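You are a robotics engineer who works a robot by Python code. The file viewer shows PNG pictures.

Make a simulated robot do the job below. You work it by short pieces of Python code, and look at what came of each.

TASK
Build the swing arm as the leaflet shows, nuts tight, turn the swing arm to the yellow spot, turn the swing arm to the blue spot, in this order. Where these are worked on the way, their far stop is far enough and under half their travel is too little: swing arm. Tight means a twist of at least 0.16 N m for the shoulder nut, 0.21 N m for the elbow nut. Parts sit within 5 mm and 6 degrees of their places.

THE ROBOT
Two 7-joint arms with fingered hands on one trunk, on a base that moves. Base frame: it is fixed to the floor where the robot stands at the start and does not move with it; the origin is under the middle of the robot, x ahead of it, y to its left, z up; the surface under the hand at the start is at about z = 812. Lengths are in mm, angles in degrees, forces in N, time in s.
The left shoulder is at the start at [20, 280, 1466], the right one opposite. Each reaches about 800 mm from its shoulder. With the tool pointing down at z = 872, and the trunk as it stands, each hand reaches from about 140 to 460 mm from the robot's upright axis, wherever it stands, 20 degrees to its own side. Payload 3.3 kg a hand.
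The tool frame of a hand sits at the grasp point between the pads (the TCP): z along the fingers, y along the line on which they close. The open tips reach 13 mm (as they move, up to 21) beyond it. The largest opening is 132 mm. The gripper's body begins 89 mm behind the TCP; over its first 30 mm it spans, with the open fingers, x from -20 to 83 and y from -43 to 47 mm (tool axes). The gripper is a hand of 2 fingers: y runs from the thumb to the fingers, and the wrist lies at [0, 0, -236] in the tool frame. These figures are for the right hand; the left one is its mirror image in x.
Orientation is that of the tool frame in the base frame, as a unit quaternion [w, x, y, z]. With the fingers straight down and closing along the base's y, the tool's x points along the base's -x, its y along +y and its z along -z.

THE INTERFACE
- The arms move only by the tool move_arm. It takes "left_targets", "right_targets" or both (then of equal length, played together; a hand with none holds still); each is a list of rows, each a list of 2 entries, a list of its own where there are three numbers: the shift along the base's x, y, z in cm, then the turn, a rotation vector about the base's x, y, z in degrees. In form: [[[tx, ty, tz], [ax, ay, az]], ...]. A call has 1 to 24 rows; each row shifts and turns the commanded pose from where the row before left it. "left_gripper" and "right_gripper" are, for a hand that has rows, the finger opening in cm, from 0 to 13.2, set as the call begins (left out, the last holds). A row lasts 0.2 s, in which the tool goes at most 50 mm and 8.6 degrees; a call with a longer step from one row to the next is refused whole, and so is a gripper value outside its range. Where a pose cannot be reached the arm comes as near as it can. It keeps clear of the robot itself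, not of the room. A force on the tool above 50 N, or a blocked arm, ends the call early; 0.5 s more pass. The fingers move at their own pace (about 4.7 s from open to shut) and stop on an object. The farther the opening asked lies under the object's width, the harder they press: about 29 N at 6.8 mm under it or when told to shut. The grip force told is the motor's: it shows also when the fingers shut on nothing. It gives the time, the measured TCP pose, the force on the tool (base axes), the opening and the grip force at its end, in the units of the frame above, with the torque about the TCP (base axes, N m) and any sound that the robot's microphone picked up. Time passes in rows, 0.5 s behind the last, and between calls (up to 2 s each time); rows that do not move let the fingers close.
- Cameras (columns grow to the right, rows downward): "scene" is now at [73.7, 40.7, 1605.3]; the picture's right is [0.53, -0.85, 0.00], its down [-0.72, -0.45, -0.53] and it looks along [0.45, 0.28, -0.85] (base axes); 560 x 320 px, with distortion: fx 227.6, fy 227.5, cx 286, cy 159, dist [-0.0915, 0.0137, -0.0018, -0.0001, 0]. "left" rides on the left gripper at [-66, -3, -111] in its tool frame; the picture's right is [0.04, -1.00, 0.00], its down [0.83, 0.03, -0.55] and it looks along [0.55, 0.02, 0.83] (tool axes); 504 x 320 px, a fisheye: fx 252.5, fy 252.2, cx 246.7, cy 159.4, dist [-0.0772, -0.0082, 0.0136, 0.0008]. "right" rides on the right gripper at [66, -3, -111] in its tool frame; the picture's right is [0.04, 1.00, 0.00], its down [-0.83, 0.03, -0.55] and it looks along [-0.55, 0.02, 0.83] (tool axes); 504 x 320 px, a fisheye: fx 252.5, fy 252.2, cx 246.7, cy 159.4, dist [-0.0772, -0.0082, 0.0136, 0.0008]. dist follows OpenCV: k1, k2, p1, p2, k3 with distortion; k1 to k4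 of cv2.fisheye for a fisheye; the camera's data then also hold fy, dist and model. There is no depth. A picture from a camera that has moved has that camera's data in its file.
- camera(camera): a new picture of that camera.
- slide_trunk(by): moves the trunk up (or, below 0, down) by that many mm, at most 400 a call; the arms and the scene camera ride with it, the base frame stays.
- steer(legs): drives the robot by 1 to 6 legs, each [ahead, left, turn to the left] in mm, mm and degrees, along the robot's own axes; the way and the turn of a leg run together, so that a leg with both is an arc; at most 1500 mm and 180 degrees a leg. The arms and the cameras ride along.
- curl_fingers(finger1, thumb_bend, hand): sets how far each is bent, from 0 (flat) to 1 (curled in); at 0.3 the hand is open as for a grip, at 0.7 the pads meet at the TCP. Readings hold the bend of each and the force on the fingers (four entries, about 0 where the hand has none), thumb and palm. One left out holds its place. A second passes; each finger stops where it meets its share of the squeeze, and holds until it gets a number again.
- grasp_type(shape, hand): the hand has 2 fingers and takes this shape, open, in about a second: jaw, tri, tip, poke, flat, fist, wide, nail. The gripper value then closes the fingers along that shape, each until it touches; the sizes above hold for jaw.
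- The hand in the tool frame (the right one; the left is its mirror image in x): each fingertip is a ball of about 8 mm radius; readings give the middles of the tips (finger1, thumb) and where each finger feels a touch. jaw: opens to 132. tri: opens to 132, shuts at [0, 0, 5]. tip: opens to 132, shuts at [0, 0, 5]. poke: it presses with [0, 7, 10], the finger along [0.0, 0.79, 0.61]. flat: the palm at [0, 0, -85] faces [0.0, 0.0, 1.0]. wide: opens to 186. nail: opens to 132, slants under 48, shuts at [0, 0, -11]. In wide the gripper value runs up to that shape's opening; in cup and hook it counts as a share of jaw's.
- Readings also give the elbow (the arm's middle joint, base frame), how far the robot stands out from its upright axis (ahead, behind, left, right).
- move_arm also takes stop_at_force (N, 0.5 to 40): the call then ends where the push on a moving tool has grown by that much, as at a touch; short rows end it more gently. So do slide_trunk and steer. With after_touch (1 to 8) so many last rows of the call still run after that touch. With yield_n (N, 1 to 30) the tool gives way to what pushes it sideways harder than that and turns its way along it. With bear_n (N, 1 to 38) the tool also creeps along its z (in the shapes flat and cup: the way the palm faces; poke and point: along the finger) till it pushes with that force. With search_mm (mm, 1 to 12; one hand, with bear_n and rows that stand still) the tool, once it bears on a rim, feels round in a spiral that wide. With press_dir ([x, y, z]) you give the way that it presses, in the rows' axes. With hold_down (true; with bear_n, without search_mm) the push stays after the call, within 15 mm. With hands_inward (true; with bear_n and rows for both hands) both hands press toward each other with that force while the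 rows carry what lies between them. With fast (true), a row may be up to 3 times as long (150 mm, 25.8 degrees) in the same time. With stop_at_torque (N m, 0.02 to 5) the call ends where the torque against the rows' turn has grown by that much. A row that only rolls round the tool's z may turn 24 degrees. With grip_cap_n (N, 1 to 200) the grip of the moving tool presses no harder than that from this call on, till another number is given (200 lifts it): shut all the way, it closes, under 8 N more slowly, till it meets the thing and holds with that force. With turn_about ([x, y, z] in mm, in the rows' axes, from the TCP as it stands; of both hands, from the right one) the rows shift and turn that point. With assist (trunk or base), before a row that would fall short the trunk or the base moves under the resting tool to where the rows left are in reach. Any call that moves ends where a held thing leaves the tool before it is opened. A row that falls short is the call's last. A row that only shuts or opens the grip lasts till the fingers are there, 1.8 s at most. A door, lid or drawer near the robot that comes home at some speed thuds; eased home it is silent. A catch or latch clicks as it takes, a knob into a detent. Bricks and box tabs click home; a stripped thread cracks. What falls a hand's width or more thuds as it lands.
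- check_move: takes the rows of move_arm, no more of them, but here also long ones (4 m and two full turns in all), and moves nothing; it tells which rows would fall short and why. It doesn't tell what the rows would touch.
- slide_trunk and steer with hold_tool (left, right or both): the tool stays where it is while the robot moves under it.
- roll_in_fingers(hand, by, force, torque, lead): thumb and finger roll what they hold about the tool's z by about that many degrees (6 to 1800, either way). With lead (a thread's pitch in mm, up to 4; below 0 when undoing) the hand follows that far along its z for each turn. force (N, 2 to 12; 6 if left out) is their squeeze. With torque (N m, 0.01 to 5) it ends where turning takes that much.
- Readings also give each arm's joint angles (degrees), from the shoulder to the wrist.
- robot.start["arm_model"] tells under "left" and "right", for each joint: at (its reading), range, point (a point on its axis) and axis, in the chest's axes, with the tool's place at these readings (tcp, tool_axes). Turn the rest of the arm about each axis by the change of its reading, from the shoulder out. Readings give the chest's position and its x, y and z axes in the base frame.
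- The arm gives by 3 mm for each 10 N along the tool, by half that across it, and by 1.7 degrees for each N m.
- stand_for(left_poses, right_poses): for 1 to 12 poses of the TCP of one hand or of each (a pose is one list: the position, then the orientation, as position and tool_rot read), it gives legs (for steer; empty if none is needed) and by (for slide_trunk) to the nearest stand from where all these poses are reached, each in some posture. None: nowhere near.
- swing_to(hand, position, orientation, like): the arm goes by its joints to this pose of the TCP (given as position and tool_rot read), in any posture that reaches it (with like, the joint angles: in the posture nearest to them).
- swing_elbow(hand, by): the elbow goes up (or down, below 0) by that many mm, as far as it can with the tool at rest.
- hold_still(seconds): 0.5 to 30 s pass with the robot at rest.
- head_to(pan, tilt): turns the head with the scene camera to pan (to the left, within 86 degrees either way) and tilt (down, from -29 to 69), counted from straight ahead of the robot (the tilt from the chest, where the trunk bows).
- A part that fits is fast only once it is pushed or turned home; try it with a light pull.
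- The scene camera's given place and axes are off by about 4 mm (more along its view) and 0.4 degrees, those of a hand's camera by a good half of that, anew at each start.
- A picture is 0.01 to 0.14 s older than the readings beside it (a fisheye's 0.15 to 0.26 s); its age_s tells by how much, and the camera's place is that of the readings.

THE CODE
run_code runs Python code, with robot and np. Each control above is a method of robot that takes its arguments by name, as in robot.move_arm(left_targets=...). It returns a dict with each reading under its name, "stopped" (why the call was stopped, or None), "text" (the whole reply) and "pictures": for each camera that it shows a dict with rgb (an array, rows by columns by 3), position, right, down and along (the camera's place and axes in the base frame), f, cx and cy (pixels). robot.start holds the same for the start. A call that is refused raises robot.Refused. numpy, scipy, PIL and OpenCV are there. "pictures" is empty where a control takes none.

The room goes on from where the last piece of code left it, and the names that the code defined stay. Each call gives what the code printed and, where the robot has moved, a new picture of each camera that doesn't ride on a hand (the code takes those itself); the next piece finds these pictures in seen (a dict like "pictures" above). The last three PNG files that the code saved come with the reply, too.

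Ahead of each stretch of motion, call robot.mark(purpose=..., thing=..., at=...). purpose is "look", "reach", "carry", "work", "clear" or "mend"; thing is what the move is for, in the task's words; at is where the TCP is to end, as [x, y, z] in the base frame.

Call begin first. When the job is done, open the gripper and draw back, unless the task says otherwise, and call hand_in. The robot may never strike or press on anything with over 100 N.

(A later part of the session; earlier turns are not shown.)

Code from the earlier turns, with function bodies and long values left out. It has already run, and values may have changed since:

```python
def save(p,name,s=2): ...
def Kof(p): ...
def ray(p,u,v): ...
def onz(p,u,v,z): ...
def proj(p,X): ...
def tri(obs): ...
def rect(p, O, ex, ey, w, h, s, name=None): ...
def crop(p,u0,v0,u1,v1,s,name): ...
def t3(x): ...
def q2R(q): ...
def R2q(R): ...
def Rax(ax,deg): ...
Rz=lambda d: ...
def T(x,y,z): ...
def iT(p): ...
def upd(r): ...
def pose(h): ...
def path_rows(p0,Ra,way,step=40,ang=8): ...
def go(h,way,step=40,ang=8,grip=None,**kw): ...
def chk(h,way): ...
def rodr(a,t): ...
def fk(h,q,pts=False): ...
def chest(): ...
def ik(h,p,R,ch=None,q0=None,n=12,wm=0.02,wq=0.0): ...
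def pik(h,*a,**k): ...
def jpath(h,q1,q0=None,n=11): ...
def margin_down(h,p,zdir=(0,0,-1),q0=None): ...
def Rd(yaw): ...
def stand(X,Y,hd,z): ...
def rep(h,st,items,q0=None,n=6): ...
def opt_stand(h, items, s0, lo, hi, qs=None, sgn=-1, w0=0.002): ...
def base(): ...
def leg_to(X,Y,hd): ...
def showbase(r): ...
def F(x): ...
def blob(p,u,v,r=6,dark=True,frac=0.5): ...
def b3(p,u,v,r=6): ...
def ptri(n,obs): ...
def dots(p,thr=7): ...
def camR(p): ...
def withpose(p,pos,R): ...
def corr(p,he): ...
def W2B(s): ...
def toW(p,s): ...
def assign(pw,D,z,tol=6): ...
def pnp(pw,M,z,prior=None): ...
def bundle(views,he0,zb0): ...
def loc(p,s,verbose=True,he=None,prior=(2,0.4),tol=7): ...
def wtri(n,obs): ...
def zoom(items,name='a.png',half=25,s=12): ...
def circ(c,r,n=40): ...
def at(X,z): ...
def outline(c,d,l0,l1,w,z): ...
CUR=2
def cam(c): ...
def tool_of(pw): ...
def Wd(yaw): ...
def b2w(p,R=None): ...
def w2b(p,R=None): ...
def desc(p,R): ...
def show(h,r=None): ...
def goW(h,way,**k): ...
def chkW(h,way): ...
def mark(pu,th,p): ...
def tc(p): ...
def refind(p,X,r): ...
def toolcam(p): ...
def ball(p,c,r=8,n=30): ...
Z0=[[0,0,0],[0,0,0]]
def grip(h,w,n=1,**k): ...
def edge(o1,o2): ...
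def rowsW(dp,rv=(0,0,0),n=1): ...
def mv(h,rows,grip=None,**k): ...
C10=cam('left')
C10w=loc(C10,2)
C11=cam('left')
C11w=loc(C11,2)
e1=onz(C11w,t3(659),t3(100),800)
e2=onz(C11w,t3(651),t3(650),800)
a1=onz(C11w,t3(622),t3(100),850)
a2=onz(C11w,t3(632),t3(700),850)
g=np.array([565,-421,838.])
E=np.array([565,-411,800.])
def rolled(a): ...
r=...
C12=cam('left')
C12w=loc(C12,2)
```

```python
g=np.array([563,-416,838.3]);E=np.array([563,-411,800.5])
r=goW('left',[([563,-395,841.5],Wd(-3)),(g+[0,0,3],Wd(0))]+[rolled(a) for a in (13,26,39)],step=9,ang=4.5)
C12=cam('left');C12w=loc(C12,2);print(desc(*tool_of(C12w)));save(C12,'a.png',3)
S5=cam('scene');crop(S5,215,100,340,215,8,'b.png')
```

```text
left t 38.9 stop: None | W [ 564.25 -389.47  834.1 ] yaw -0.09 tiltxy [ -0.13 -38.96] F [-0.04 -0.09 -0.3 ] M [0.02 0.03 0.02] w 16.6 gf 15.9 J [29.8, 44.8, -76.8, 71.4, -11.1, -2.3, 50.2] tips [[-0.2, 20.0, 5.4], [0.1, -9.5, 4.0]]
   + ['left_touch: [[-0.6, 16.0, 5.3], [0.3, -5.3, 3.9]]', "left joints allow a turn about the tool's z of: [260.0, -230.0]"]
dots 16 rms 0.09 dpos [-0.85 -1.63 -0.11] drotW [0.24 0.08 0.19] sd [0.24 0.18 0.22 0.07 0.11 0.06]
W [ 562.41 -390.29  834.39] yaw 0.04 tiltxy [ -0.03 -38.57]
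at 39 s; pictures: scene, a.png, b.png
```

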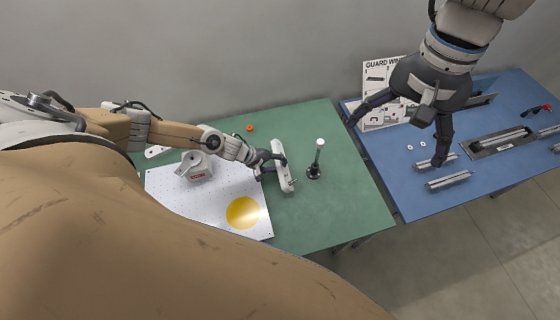

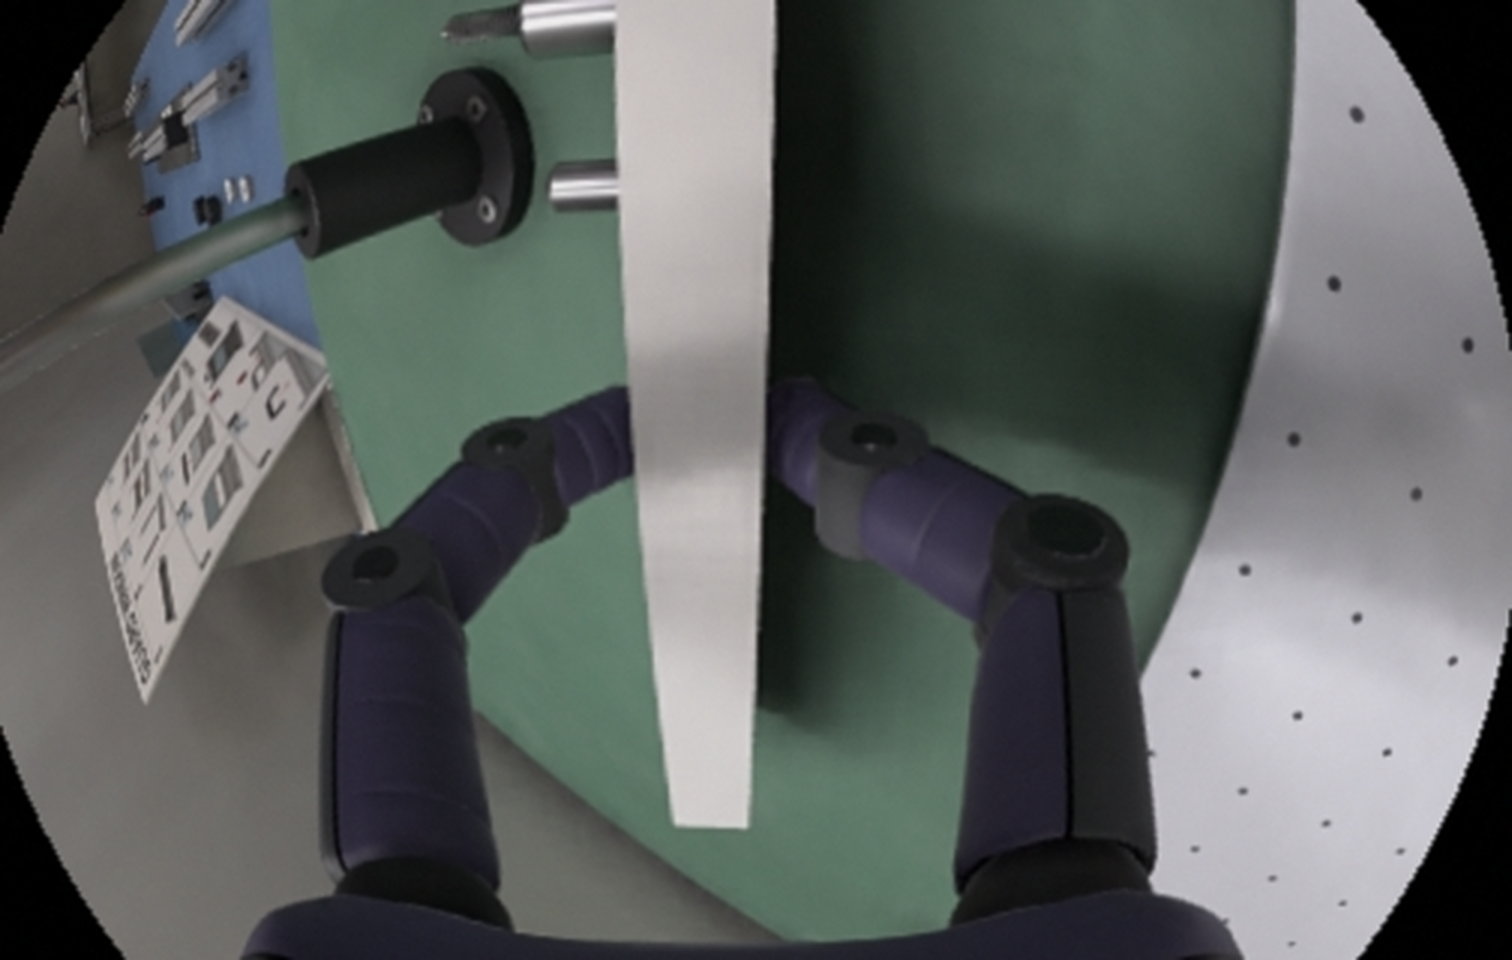

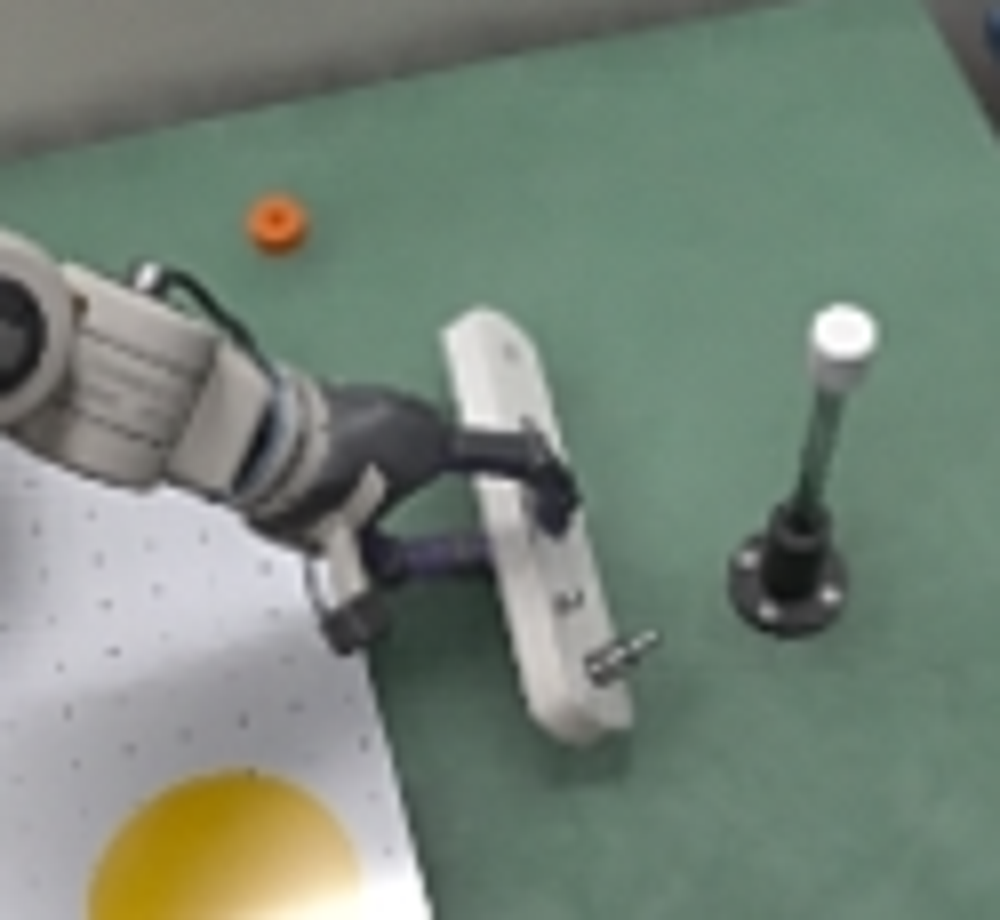

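```python
way=[]
for t in np.linspace(0.2,2.2,11):
    w_=min(76,20+28*t); s=t/2.2; a=39*(1-s); R=Rax([1,0,0],-a)@Wd(0)
    tip=np.array([563.5,-385+46*s,825-3*min(1,2*s)])
    way.append((tip-R@np.array([0,-(w_/2+8.5)+5*max(0,1-2*s),4.5]),R))
r=goW('left',way,step=20,ang=6,grip=7.6)
C13=cam('left');C13w=loc(C13,2);print(desc(*tool_of(C13w)));save(C13,'a.png',3)
```

```text
left t 41.7 stop: None | W [ 564.16 -387.15  826.3 ] yaw 0.14 tiltxy [-0.11  0.02] F [ 0.71 -0.63  0.  ] M [ 0.01 -0.    0.  ] w 76.4 gf 0.0 J [52.5, 18.2, -81.9, 40.0, -58.8, -18.4, 62.3] tips [[0.4, 46.4, 5.8], [-0.3, -45.8, 3.8]]
   + ['left_touch: [[1.0, 39.1, 6.1], -]', "left joints allow a turn about the tool's z of: [280.0, -260.0]"]
dots 38 rms 0.07 dpos [-1.24  0.85  0.32] drotW [-0.15 -0.04  0.31] sd [0.12 0.17 0.16 0.05 0.04 0.03]
W [ 562.51 -387.41  825.67] yaw 0.14 tiltxy [-0.05 -0.07]
at 42 s; pictures: scene, a.png
```

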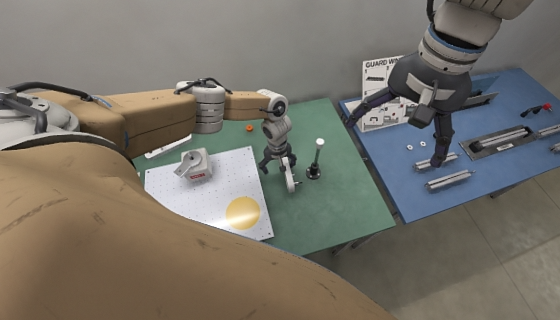

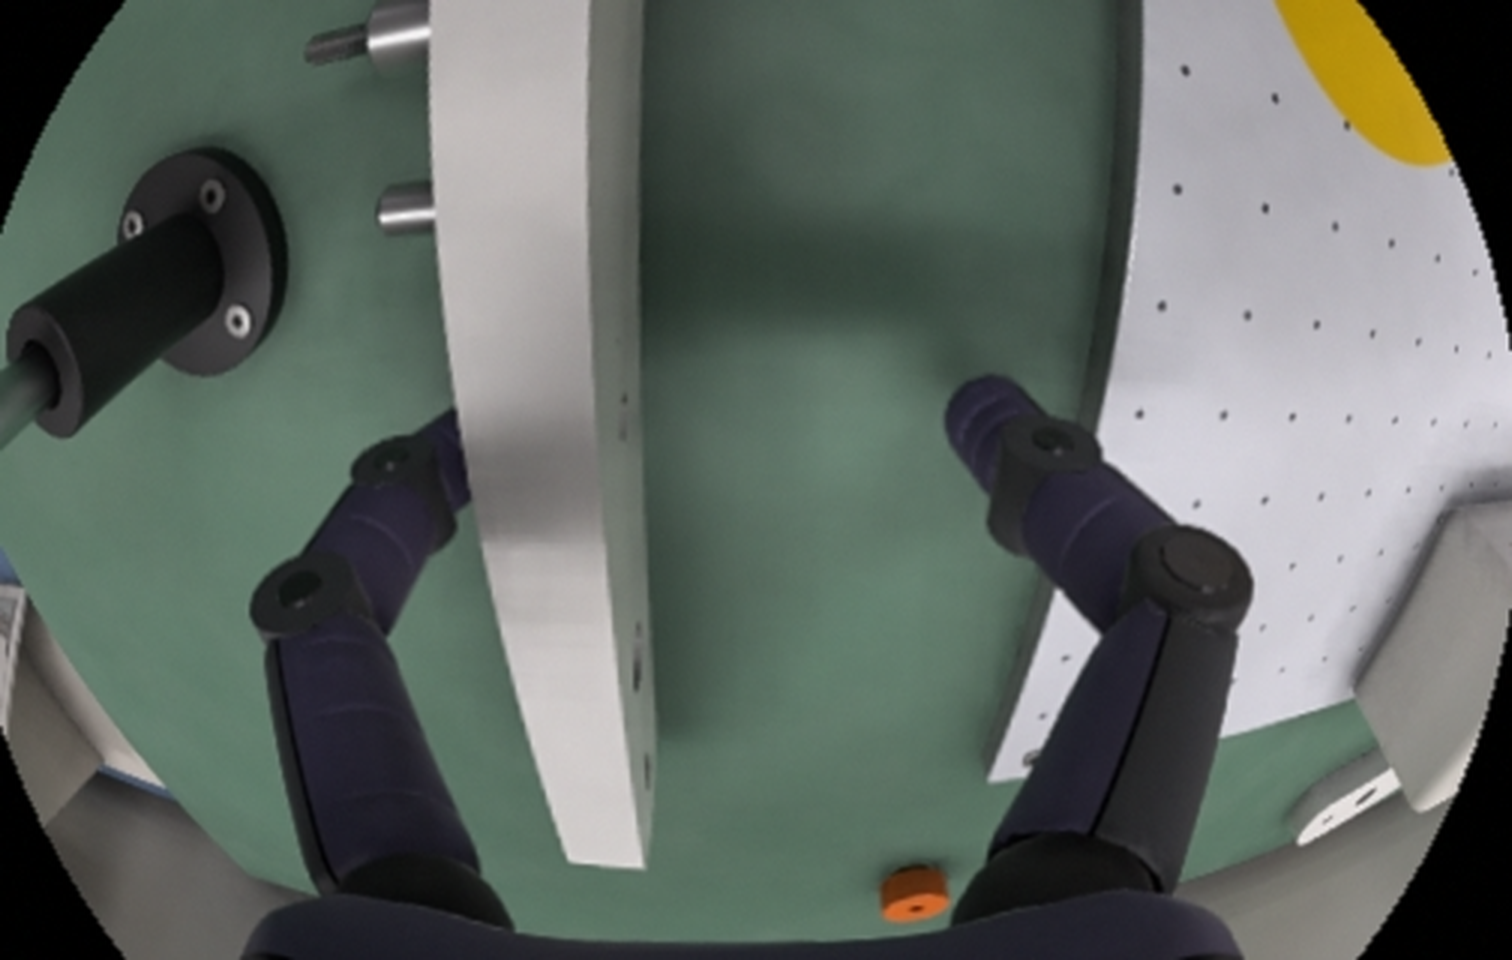

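```python
def onx(p,u,v,x): o,d=ray(p,u,v); return o+d*(x-o[0])/d[0]
pt=toolcam(C12);print([onx(pt,t3(u),t3(v),-10) for u,v in ((874,437),(1066,528),(508,438),(375,563))])
print([onx(pt,t3(u),t3(v),-10) for u,v in ((1052,441),(1195,558))])
e1=onz(C13w,t3(642),t3(100),800);e2=onz(C13w,t3(655),t3(700),800);print(e1,e2)
ye=np.interp(563,[e1[0],e2[0]],[e1[1],e2[1]]);print(ye)
p_,_=tool_of(C13w)
r=mv('left',rowsW([0,ye-10-p_[1],843-p_[2]],n=8)+[Z0]*5,grip=1.4,grip_cap_n=12)
yc=np.mean(np.array(r['left_fingertips'])[:,1]);g=b2w(r['left_position']);E=np.array([g[0],g[1]-yc+10,800.5]);print(g,E)
if not r['stopped'] and 14<r['left_width']<26:
    r=goW('left',[rolled(a) for a in (15,30,45)],step=9,ang=5.1)
    r=mv('left',[Z0]*6,grip=3.4)
C14=cam('left');C14w=loc(C14,2);print(desc(*tool_of(C14w)));save(C14,'a.png',3)
```

```text
[array([-10.  , -21.61, -15.63]), array([-10.  , -44.25, -39.71]), array([-10.  ,  35.4 , -12.09]), array([-10.  ,  46.96, -43.27])]
[array([-10.  , -50.13, -17.84]), array([-10.  , -61.83, -47.95])]
[ 504.63 -401.87  800.  ] [ 662.23 -413.9   800.  ]
-406.3248263588368
left t 45.1 stop: None | W [ 563.97 -415.79  846.  ] yaw 0.14 tiltxy [0.02 0.11] F [-0.2  -0.46 -1.6 ] M [0.03 0.02 0.01] w 19.5 gf 11.9 J [56.1, 13.3, -81.4, 33.9, -61.5, -17.6, 61.8] tips [[-0.4, 19.8, 3.5], [-0.3, -12.3, 3.8]]
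   + ['left_mean force: [0.25, -0.23, -0.04]', 'left_touch: [[0.6, 13.6, 3.9], [-0.5, -6.2, 3.7]]', 'right_mean force: [-0.03, -0.23, 0.0]', "left joints allow a turn about the tool's z of: [280.0, -260.0]"]
[ 563.97 -415.79  846.  ] [ 563.97 -409.54  800.5 ]
left t 48.1 stop: None | W [ 561.41 -379.34  836.9 ] yaw -0.20 tiltxy [ -0.16 -45.01] F [-0.24  0.21 -2.8 ] M [ 0.03 -0.   -0.01] w 18.8 gf 12.0 J [25.0, 46.1, -75.9, 70.5, -3.1, 4.4, 47.9] tips [[-0.1, 18.7, 3.9], [-0.3, -12.3, 3.8]]
   + ['left_touch: [[0.8, 14.7, 4.5], [-0.2, -6.1, 3.6]]', "left joints allow a turn about the tool's z of: [260.0, -240.0]"]
left t 50.2 stop: None | W [ 561.77 -379.27  837.  ] yaw -0.16 tiltxy [ -0.06 -45.03] F [-0.16  0.39 -1.  ] M [0.03 0.01 0.01] w 32.1 gf 0.1 J [25.0, 46.1, -75.9, 70.3, -3.1, 4.6, 47.9] tips [[-0.3, 24.4, 3.9], [-0.1, -24.9, 4.7]]
   + ['left_mean force: [-0.05, 0.3, -1.26]', 'left_touch: [-, [-0.3, -17.0, 2.4]]', 'right_mean force: [0.06, 0.21, 0.16]', "left joints allow a turn about the tool's z of: [260.0, -240.0]"]
dots 9 rms 0.02 dpos [-2.11 -1.16 -1.99] drotW [-0.09 -0.12  0.28] sd [0.42 0.23 0.36 0.11 0.15 0.1 ]
W [ 561.12 -380.87  836.57] yaw 0.10 tiltxy [  0.28 -45.11]
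at 50 s; pictures: scene, a.png
```

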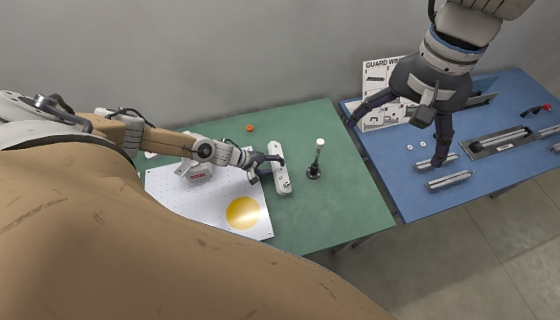

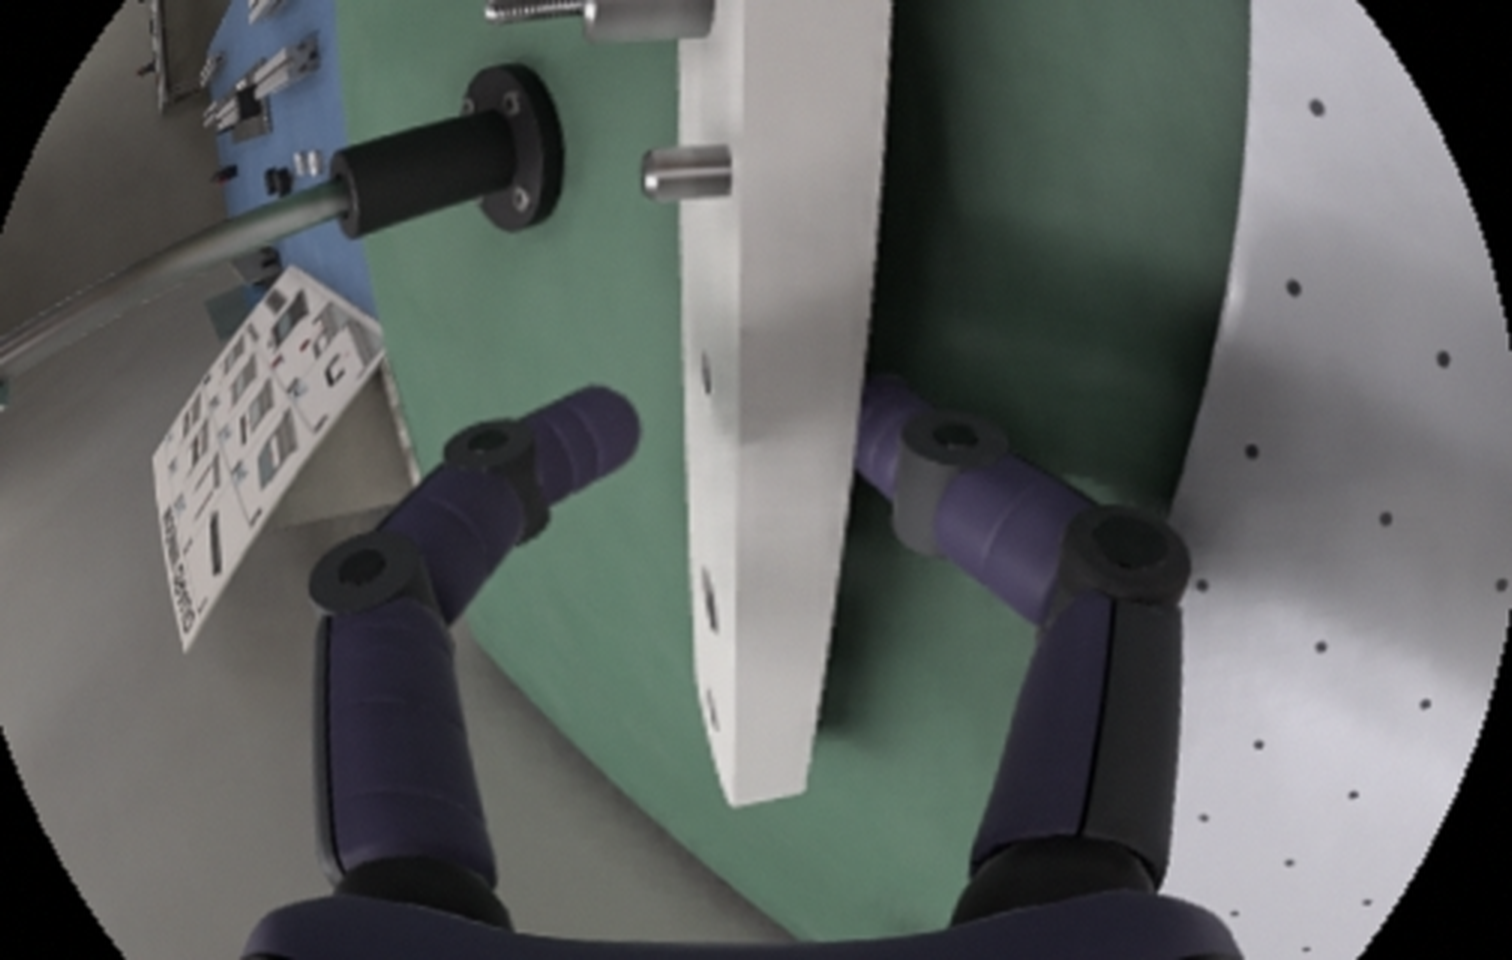

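```python
way=[]
for t in np.linspace(0.2,2.6,13):
    w_=min(76,33+28*t); a=np.interp(t,[0,1.2,2.6],[45,33,0]); R=Rax([1,0,0],-a)@Wd(0)
    tip=np.array([562,np.interp(t,[0,1.2,2.6],[-365,-344,-339]),np.interp(t,[0,1.2,2.6],[816.5,820,830])])
    way.append((tip-R@np.array([0,-(w_/2+8.5),4.5]),R))
r=goW('left',way,step=20,ang=6,grip=7.6)
C15=cam('left');C15w=loc(C15,2);print(desc(*tool_of(C15w)));save(C15,'a.png',3)
```

```text
left t 53.4 stop: None | W [ 564.36 -388.21  835.1 ] yaw 0.14 tiltxy [-0.22  0.05] F [-0.63  0.05 -0.2 ] M [0.   0.01 0.  ] w 76.6 gf 0.1 J [52.9, 19.7, -81.0, 43.3, -60.4, -19.5, 64.0] tips [[-0.2, 45.1, 5.1], [0.1, -46.3, 4.9]]
   + ["left joints allow a turn about the tool's z of: [280.0, -260.0]"]
dots 40 rms 0.06 dpos [-1.79  0.3  -0.46] drotW [-0.13 -0.06  0.24] sd [0.11 0.18 0.15 0.05 0.04 0.03]
W [ 562.79 -387.4   834.17] yaw 0.39 tiltxy [-0.16  0.01]
at 53 s; pictures: scene, a.png
```

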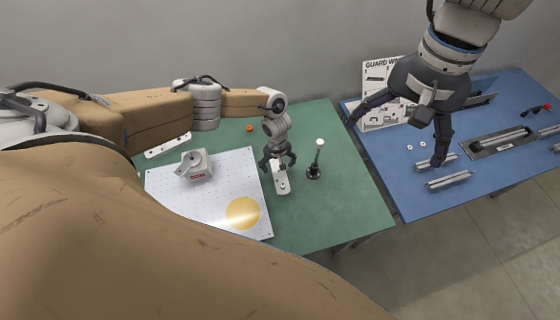

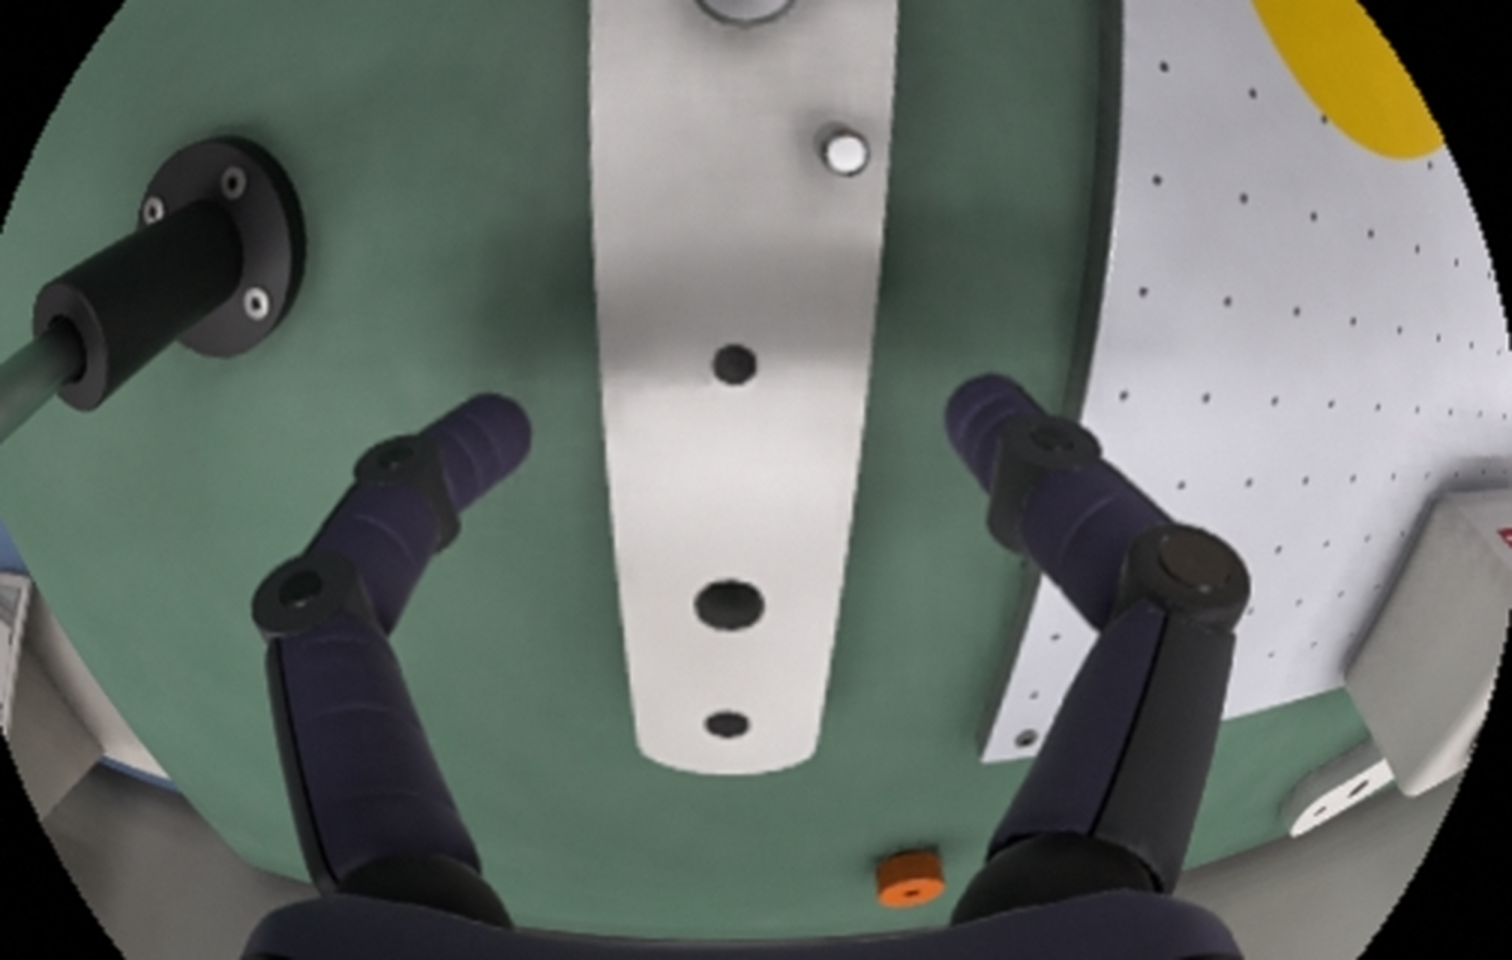

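```python
a=onz(*b3(C15w,730,605,15),819.6);b=onz(*b3(C15w,734,365,11),819.6);d=(b-a)/np.linalg.norm(b-a);yaw=np.degrees(np.arctan2(-d[1],-d[0]));print(a,b,yaw)
g=a+d*48;g[2]=815.3
def rel(h,pw,way,step=20,ang=5,tail=0,**k):
    # rows from the pose seen in picture pw (W frame) through the way points
    p0,Ra=tool_of(pw) if isinstance(pw,dict) else pw
    rows=path_rows(*w2b(p0,Ra),[w2b(p,R) for p,R in way],step,ang)+[Z0]*tail
    for i in range(0,len(rows),24):
        r=mv(h,rows[i:i+24],**k); k.pop('grip',None)
        if r['stopped']: break
    return r
def look(name='a.png',s=3):
    p=cam('left');pw=loc(p,CUR);print('seen',desc(*tool_of(pw)));save(p,name,s);return pw
r=rel('left',C15w,[(g,Wd(yaw))],step=6,grip=6.0)
r=mv('left',[Z0]*5,grip=4.0,grip_cap_n=20)
mark('carry','upper arm',[605.8,-64.5,914])
C16=look('b.png')
r=rel('left',C16,[(g+[0,0,10],Wd(yaw)),(g+[3,12,27],Wd(yaw)),([583,-260,846],Wd(-6))],step=12,ang=3,tail=2)
C17=look()
```

```text
[ 614.31 -390.17  819.6 ] [ 554.16 -387.    819.6 ] -3.0239348622525952
left t 54.7 stop: None | W [ 568.61 -388.95  814.7 ] yaw -3.26 tiltxy [0.14 0.09] F [ 0.22  0.77 -0.3 ] M [0.02 0.03 0.01] w 59.8 gf 0.2 J [52.5, 14.7, -84.0, 31.9, -56.0, -14.8, 55.6] tips [[0.5, 37.8, 4.9], [0.3, -38.3, 5.3]]
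   + ["left joints allow a turn about the tool's z of: [270.0, -360.0]"]
left t 57.1 stop: None | W [ 567.14 -387.55  814.7 ] yaw -3.26 tiltxy [ 0.11 -0.03] F [0.75 0.22 0.4 ] M [ 0.06  0.02 -0.04] w 45.3 gf 19.8 J [52.2, 15.4, -83.8, 33.6, -56.1, -15.5, 56.3] tips [[-0.5, 31.0, 4.8], [0.3, -29.3, 4.3]]
   + ['left_mean force: [-0.03, -0.02, 0.15]', 'left_touch: [[0.2, 27.2, 5.6], [0.2, -22.9, 3.9]]', 'right_mean force: [-0.01, 0.08, 0.12]', "left joints allow a turn about the tool's z of: [270.0, -270.0]"]
dots 35 rms 0.05 dpos [-0.03  0.76 -1.74] drotW [-0.06  0.05  0.3 ] sd [0.11 0.16 0.14 0.05 0.04 0.03]
seen W [ 566.63 -388.16  813.43] yaw -3.14 tiltxy [ 0.13 -0.03]
left t 61.2 stop: None | W [ 584.16 -257.34  850.4 ] yaw -5.93 tiltxy [0. 0.] F [-0.25 -0.33 -2.3 ] M [-0.01  0.03  0.01] w 45.1 gf 20.0 J [46.3, 47.1, -81.6, 77.3, -57.9, -22.2, 63.8] tips [[-0.5, 31.0, 4.8], [0.3, -29.3, 4.3]]
   + ['left_mean force: [-0.01, 0.21, -2.53]', 'left_touch: [[-0.1, 27.4, 5.4], [-0.2, -23.2, 3.9]]', 'right_mean force: [0.17, -0.25, -0.13]', "left joints allow a turn about the tool's z of: [260.0, -320.0]"]
dots 43 rms 0.10 dpos [-1.21  1.66 -1.49] drotW [-0.03 -0.04  0.34] sd [0.09 0.15 0.09 0.05 0.03 0.02]
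seen W [ 581.14 -257.71  848.77] yaw -5.78 tiltxy [ 0.2  -0.12]
at 61 s; pictures: scene, b.png, a.png
```

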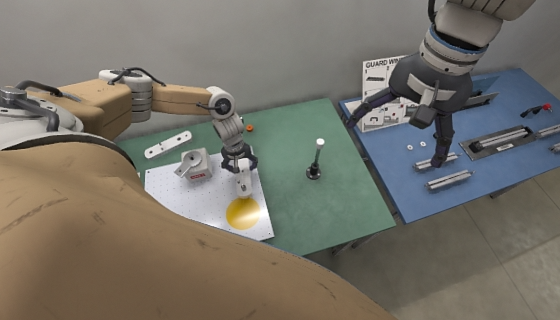

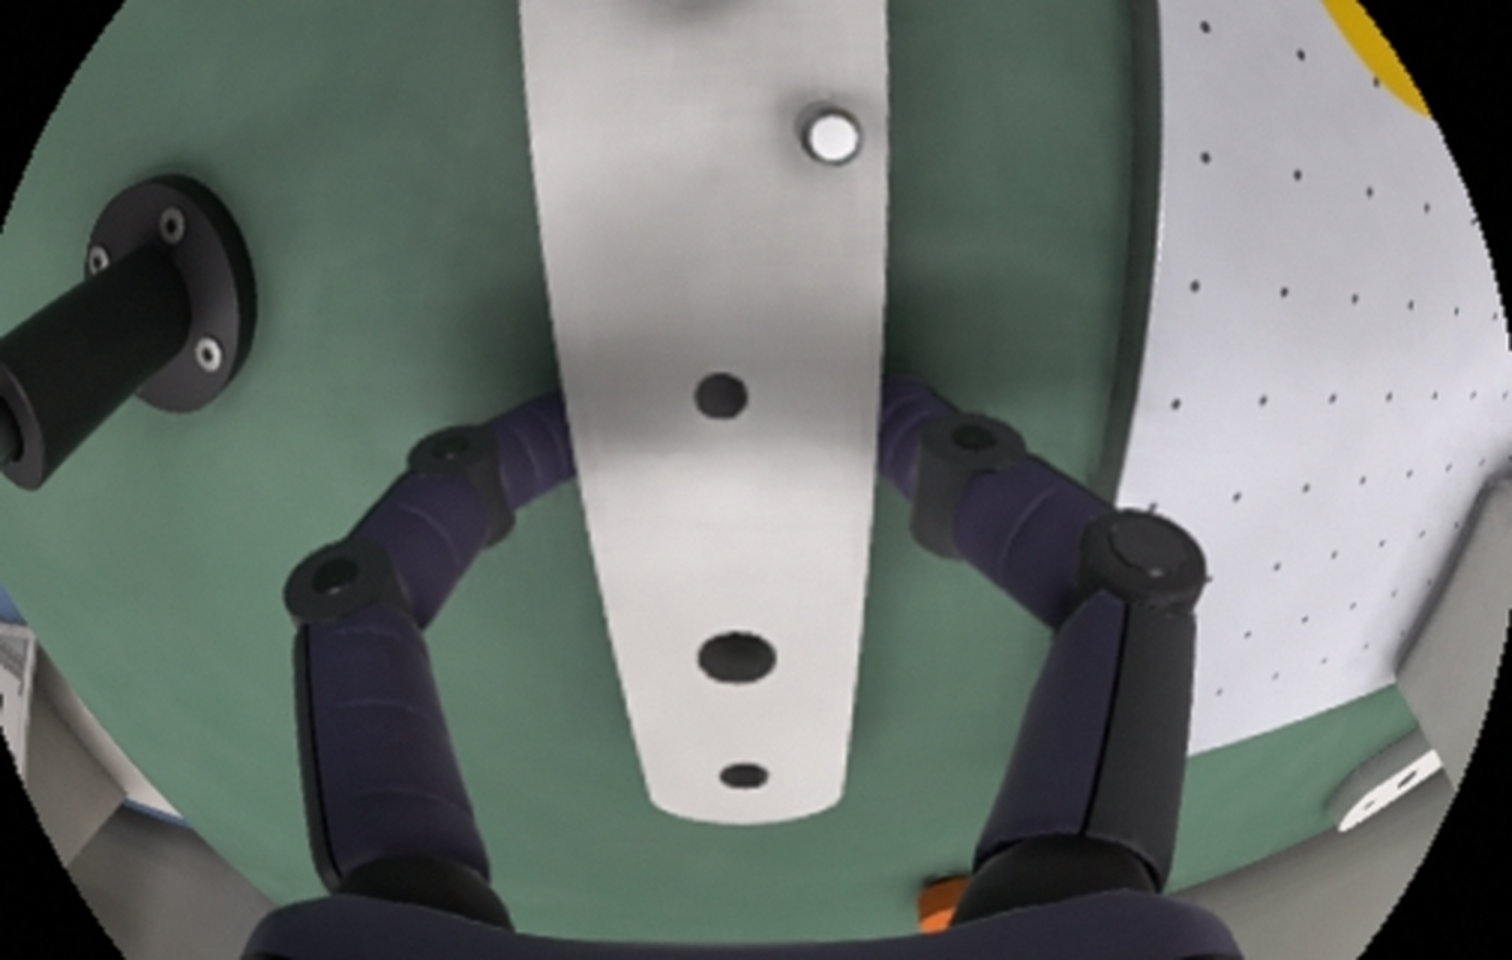

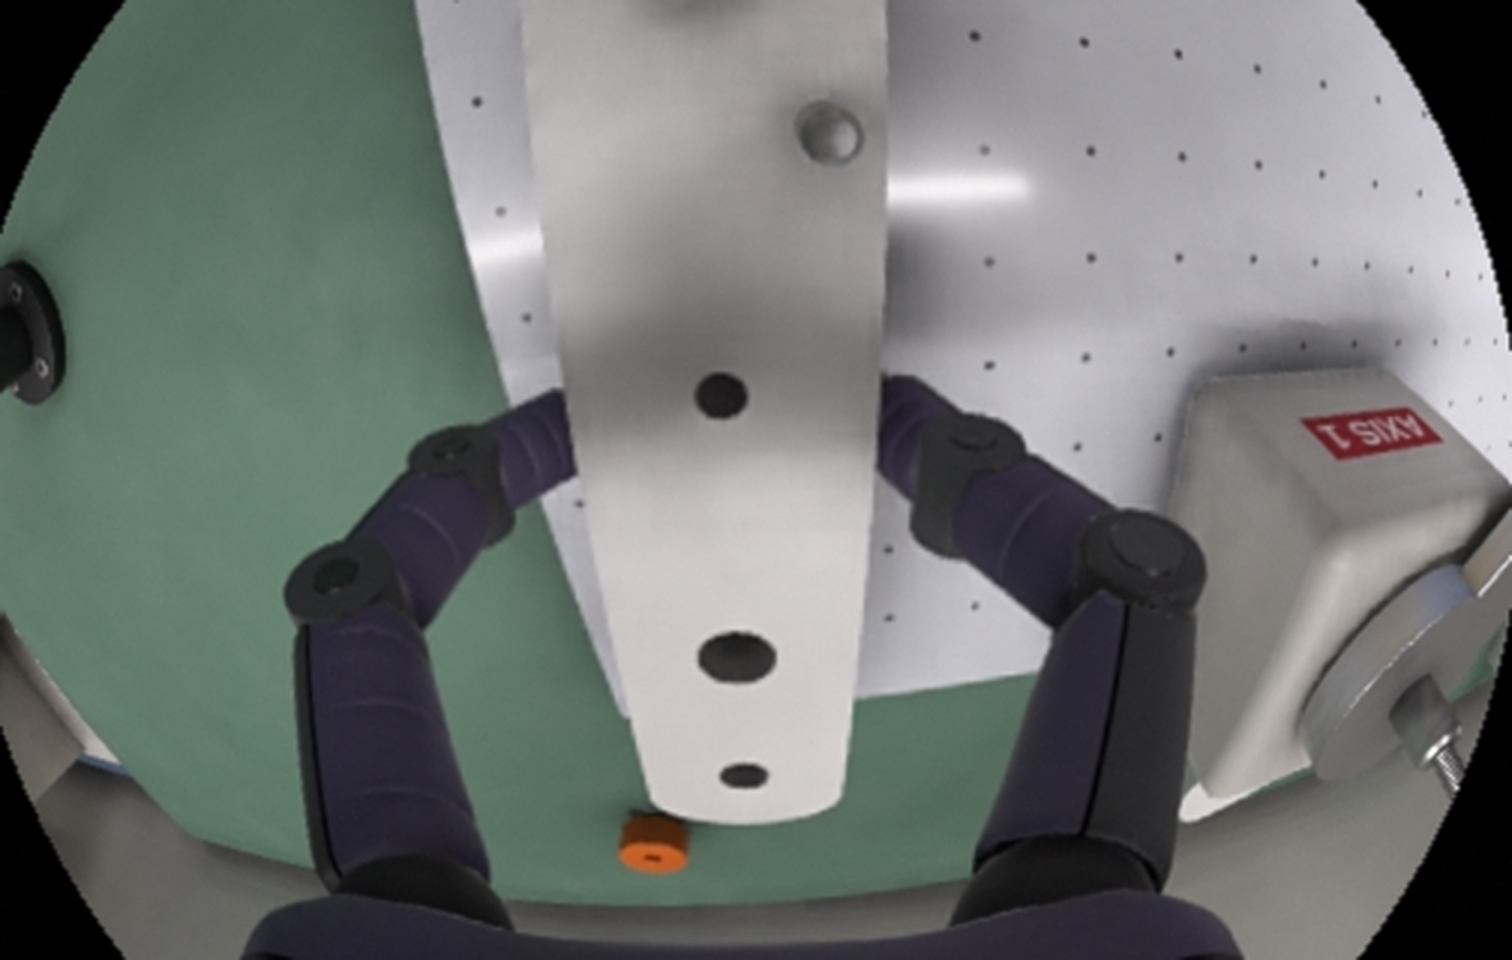

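```python
def intool(pw,X): p,R=tool_of(pw); return R.T@(np.array(X)-p)
def fromtool(pw,x): p,R=tool_of(pw); return p+R@np.array(x)
o1=b3(C16,737,657,17);o2=b3(C16,721,396,12);o3=b3(C16,744,775,11);print(o1[1:],o2[1:],o3[1:]);print(b3(C17,737,657,17)[1:],b3(C17,721,396,12)[1:],b3(C17,744,775,11)[1:])
a=onz(*o1,819.6);b=onz(*o2,819.6);print(np.linalg.norm(a-b))
def frame(o,d): # origin, x axis along d (horizontal), z up
    return np.array(o,float),Rz(np.degrees(np.arctan2(d[1],d[0])))
def held(pw,fr): p,R=tool_of(pw); return fr[1].T@(p-fr[0]),fr[1].T@R   # tool in the part's frame
def tool_for(H,o,yaw): R=Rz(yaw); return np.array(o,float)+R@H[0],R@H[1]
def part_of(pw,H): p,R=tool_of(pw); Rp=R@H[1].T; return p-Rp@H[0],Rp
H=held(C16,frame(a,a-b));print(H)
STUD=np.array([640,-100.7,0]);UAY=133.1-180
w=[tool_for(H,[634,-232,930],-20),tool_for(H,[638,-190,966],-32),tool_for(H,STUD+[0,0,966],UAY)]
r=chkW('left',w)
if 'every row' in r['text']:
    r=rel('left',C17,w,step=14,ang=3,tail=2)
    C18=look();print('part',desc(*part_of(C18,H)));print(b3(C18,737,657,17)[1:],b3(C18,721,396,12)[1:],b3(C18,744,775,11)[1:])
```

```text
(np.float64(245.14699745365266), np.float64(218.80540169432018)) (np.float64(239.90301872041002), np.float64(131.46034689947734)) (np.float64(247.54331186358172), np.float64(258.23285416916417))
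(np.float64(245.15367869407137), np.float64(218.78215737569067)) (np.float64(239.83404055553518), np.float64(131.29083903378813)) (np.float64(247.5681809684053), np.float64(258.2448121144139))
60.11404827562599
(array([-47.31,   1.34,  -6.17]), array([[ 1., -0.,  0.],
       [-0., -1., -0.],
       [ 0.,  0., -1.]]))
every row is in reach
left fingertips at the last pose, as now bent (base frame): [[572.0, 142.0, 953.0], [596.0, 197.0, 954.0]]
left t 65.8 stop: None | W [609.79 -66.64 960.2 ] yaw -47.42 tiltxy [-0.13 -0.19] F [ 0.04 -0.67 -1.9 ] M [-0.01  0.    0.  ] w 45.1 gf 20.7 J [44.7, 89.1, -82.1, 107.3, -53.9, -11.0, 15.3] tips [[-0.5, 31.0, 4.8], [0.3, -29.3, 4.3]]
   + ['left_mean force: [0.18, 0.36, -2.47]', 'left_touch: [[-0.2, 26.6, 5.6], [-0.1, -23.5, 4.2]]', 'right_mean force: [-0.16, 0.02, 0.27]', "left joints allow a turn about the tool's z of: [180.0, -150.0]"]
dots 79 rms 0.12 dpos [-3.09  1.2  -0.58] drotW [-0.07  0.17  0.31] sd [0.16 0.17 0.11 0.04 0.03 0.02]
seen W [605.63 -66.2  960.12] yaw -47.21 tiltxy [-0.32 -0.15]
part W [ 636.91 -101.75  966.1 ] yaw -47.08 tiltxy [0.4  0.04]
(np.float64(245.20373969635259), np.float64(218.75727691472727)) (np.float64(239.94666128611104), np.float64(131.5575046882047)) (np.float64(247.6344641653561), np.float64(258.25712948401105))
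at 66 s; pictures: scene, a.png
```

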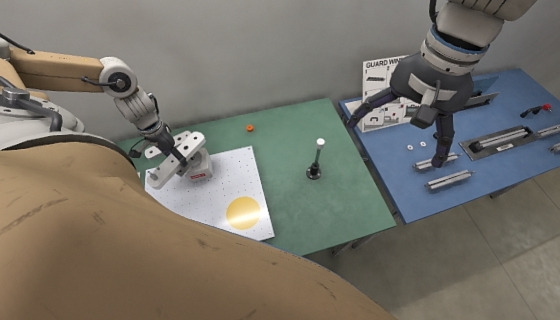

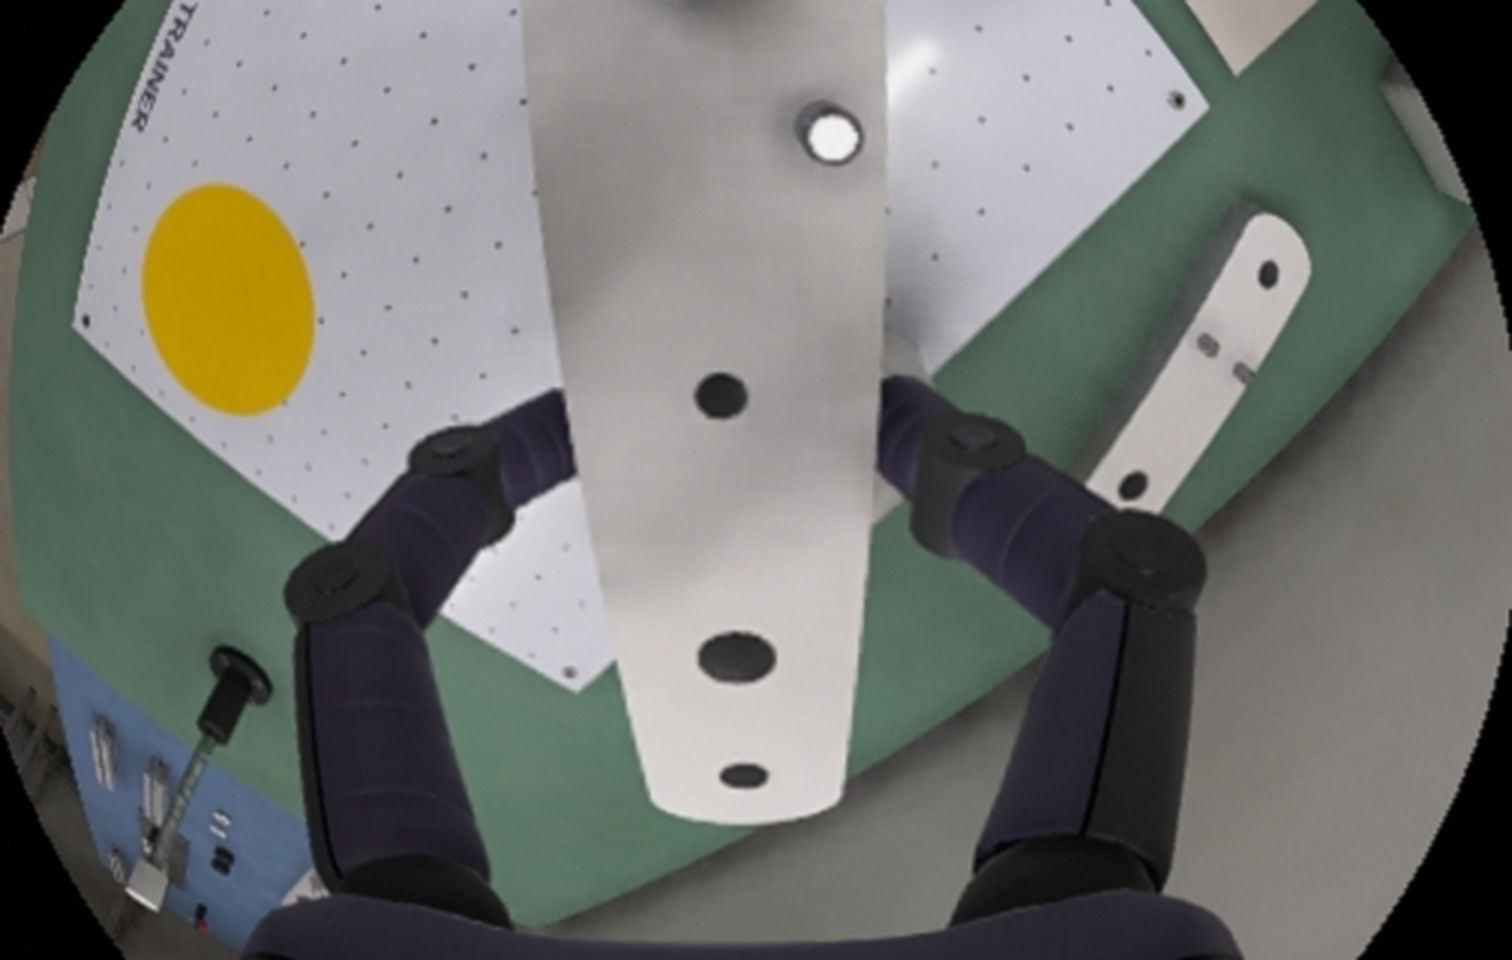

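```python
r=rel('left',C18,[tool_for(H,STUD+[0,0,958],UAY),tool_for(H,STUD+[0,0,942],UAY)],step=5,ang=3,tail=2,stop_at_force=4)
C19=look();print('part',desc(*part_of(C19,H)));print(b3(C19,737,657,17)[1:],b3(C19,721,396,12)[1:],b3(C19,744,775,11)[1:])
```

```text
left t 67.5 stop: None | W [613.22 -65.5  935.9 ] yaw -47.42 tiltxy [ 0.12 -0.23] F [ 0.09 -0.04 -1.9 ] M [-0.02  0.01  0.05] w 45.1 gf 19.6 J [42.0, 86.2, -83.9, 102.6, -48.8, -11.4, 12.8] tips [[-0.5, 31.0, 4.8], [0.3, -29.3, 4.3]]
   + ['left_mean force: [0.55, -0.3, -2.77]', 'left_touch: [[-0.5, 27.0, 5.1], [0.1, -23.6, 3.5]]', 'right_mean force: [-0.19, -0.46, -0.04]', "left joints allow a turn about the tool's z of: [180.0, -160.0]"]
dots 80 rms 0.13 dpos [-2.71 -0.3  -0.42] drotW [-0.03  0.22  0.29] sd [0.14 0.14 0.09 0.03 0.03 0.01]
seen W [610.19 -64.8  934.83] yaw -47.19 tiltxy [ 0.02 -0.25]
part W [ 641.45 -100.32  941.06] yaw -47.05 tiltxy [0.05 0.14]
(np.float64(245.2309458269717), np.float64(218.8400441319053)) (np.float64(239.97853119083905), np.float64(131.5706584476151)) (np.float64(247.59240223634598), np.float64(258.1863723623125))
at 68 s; pictures: scene, a.png
```

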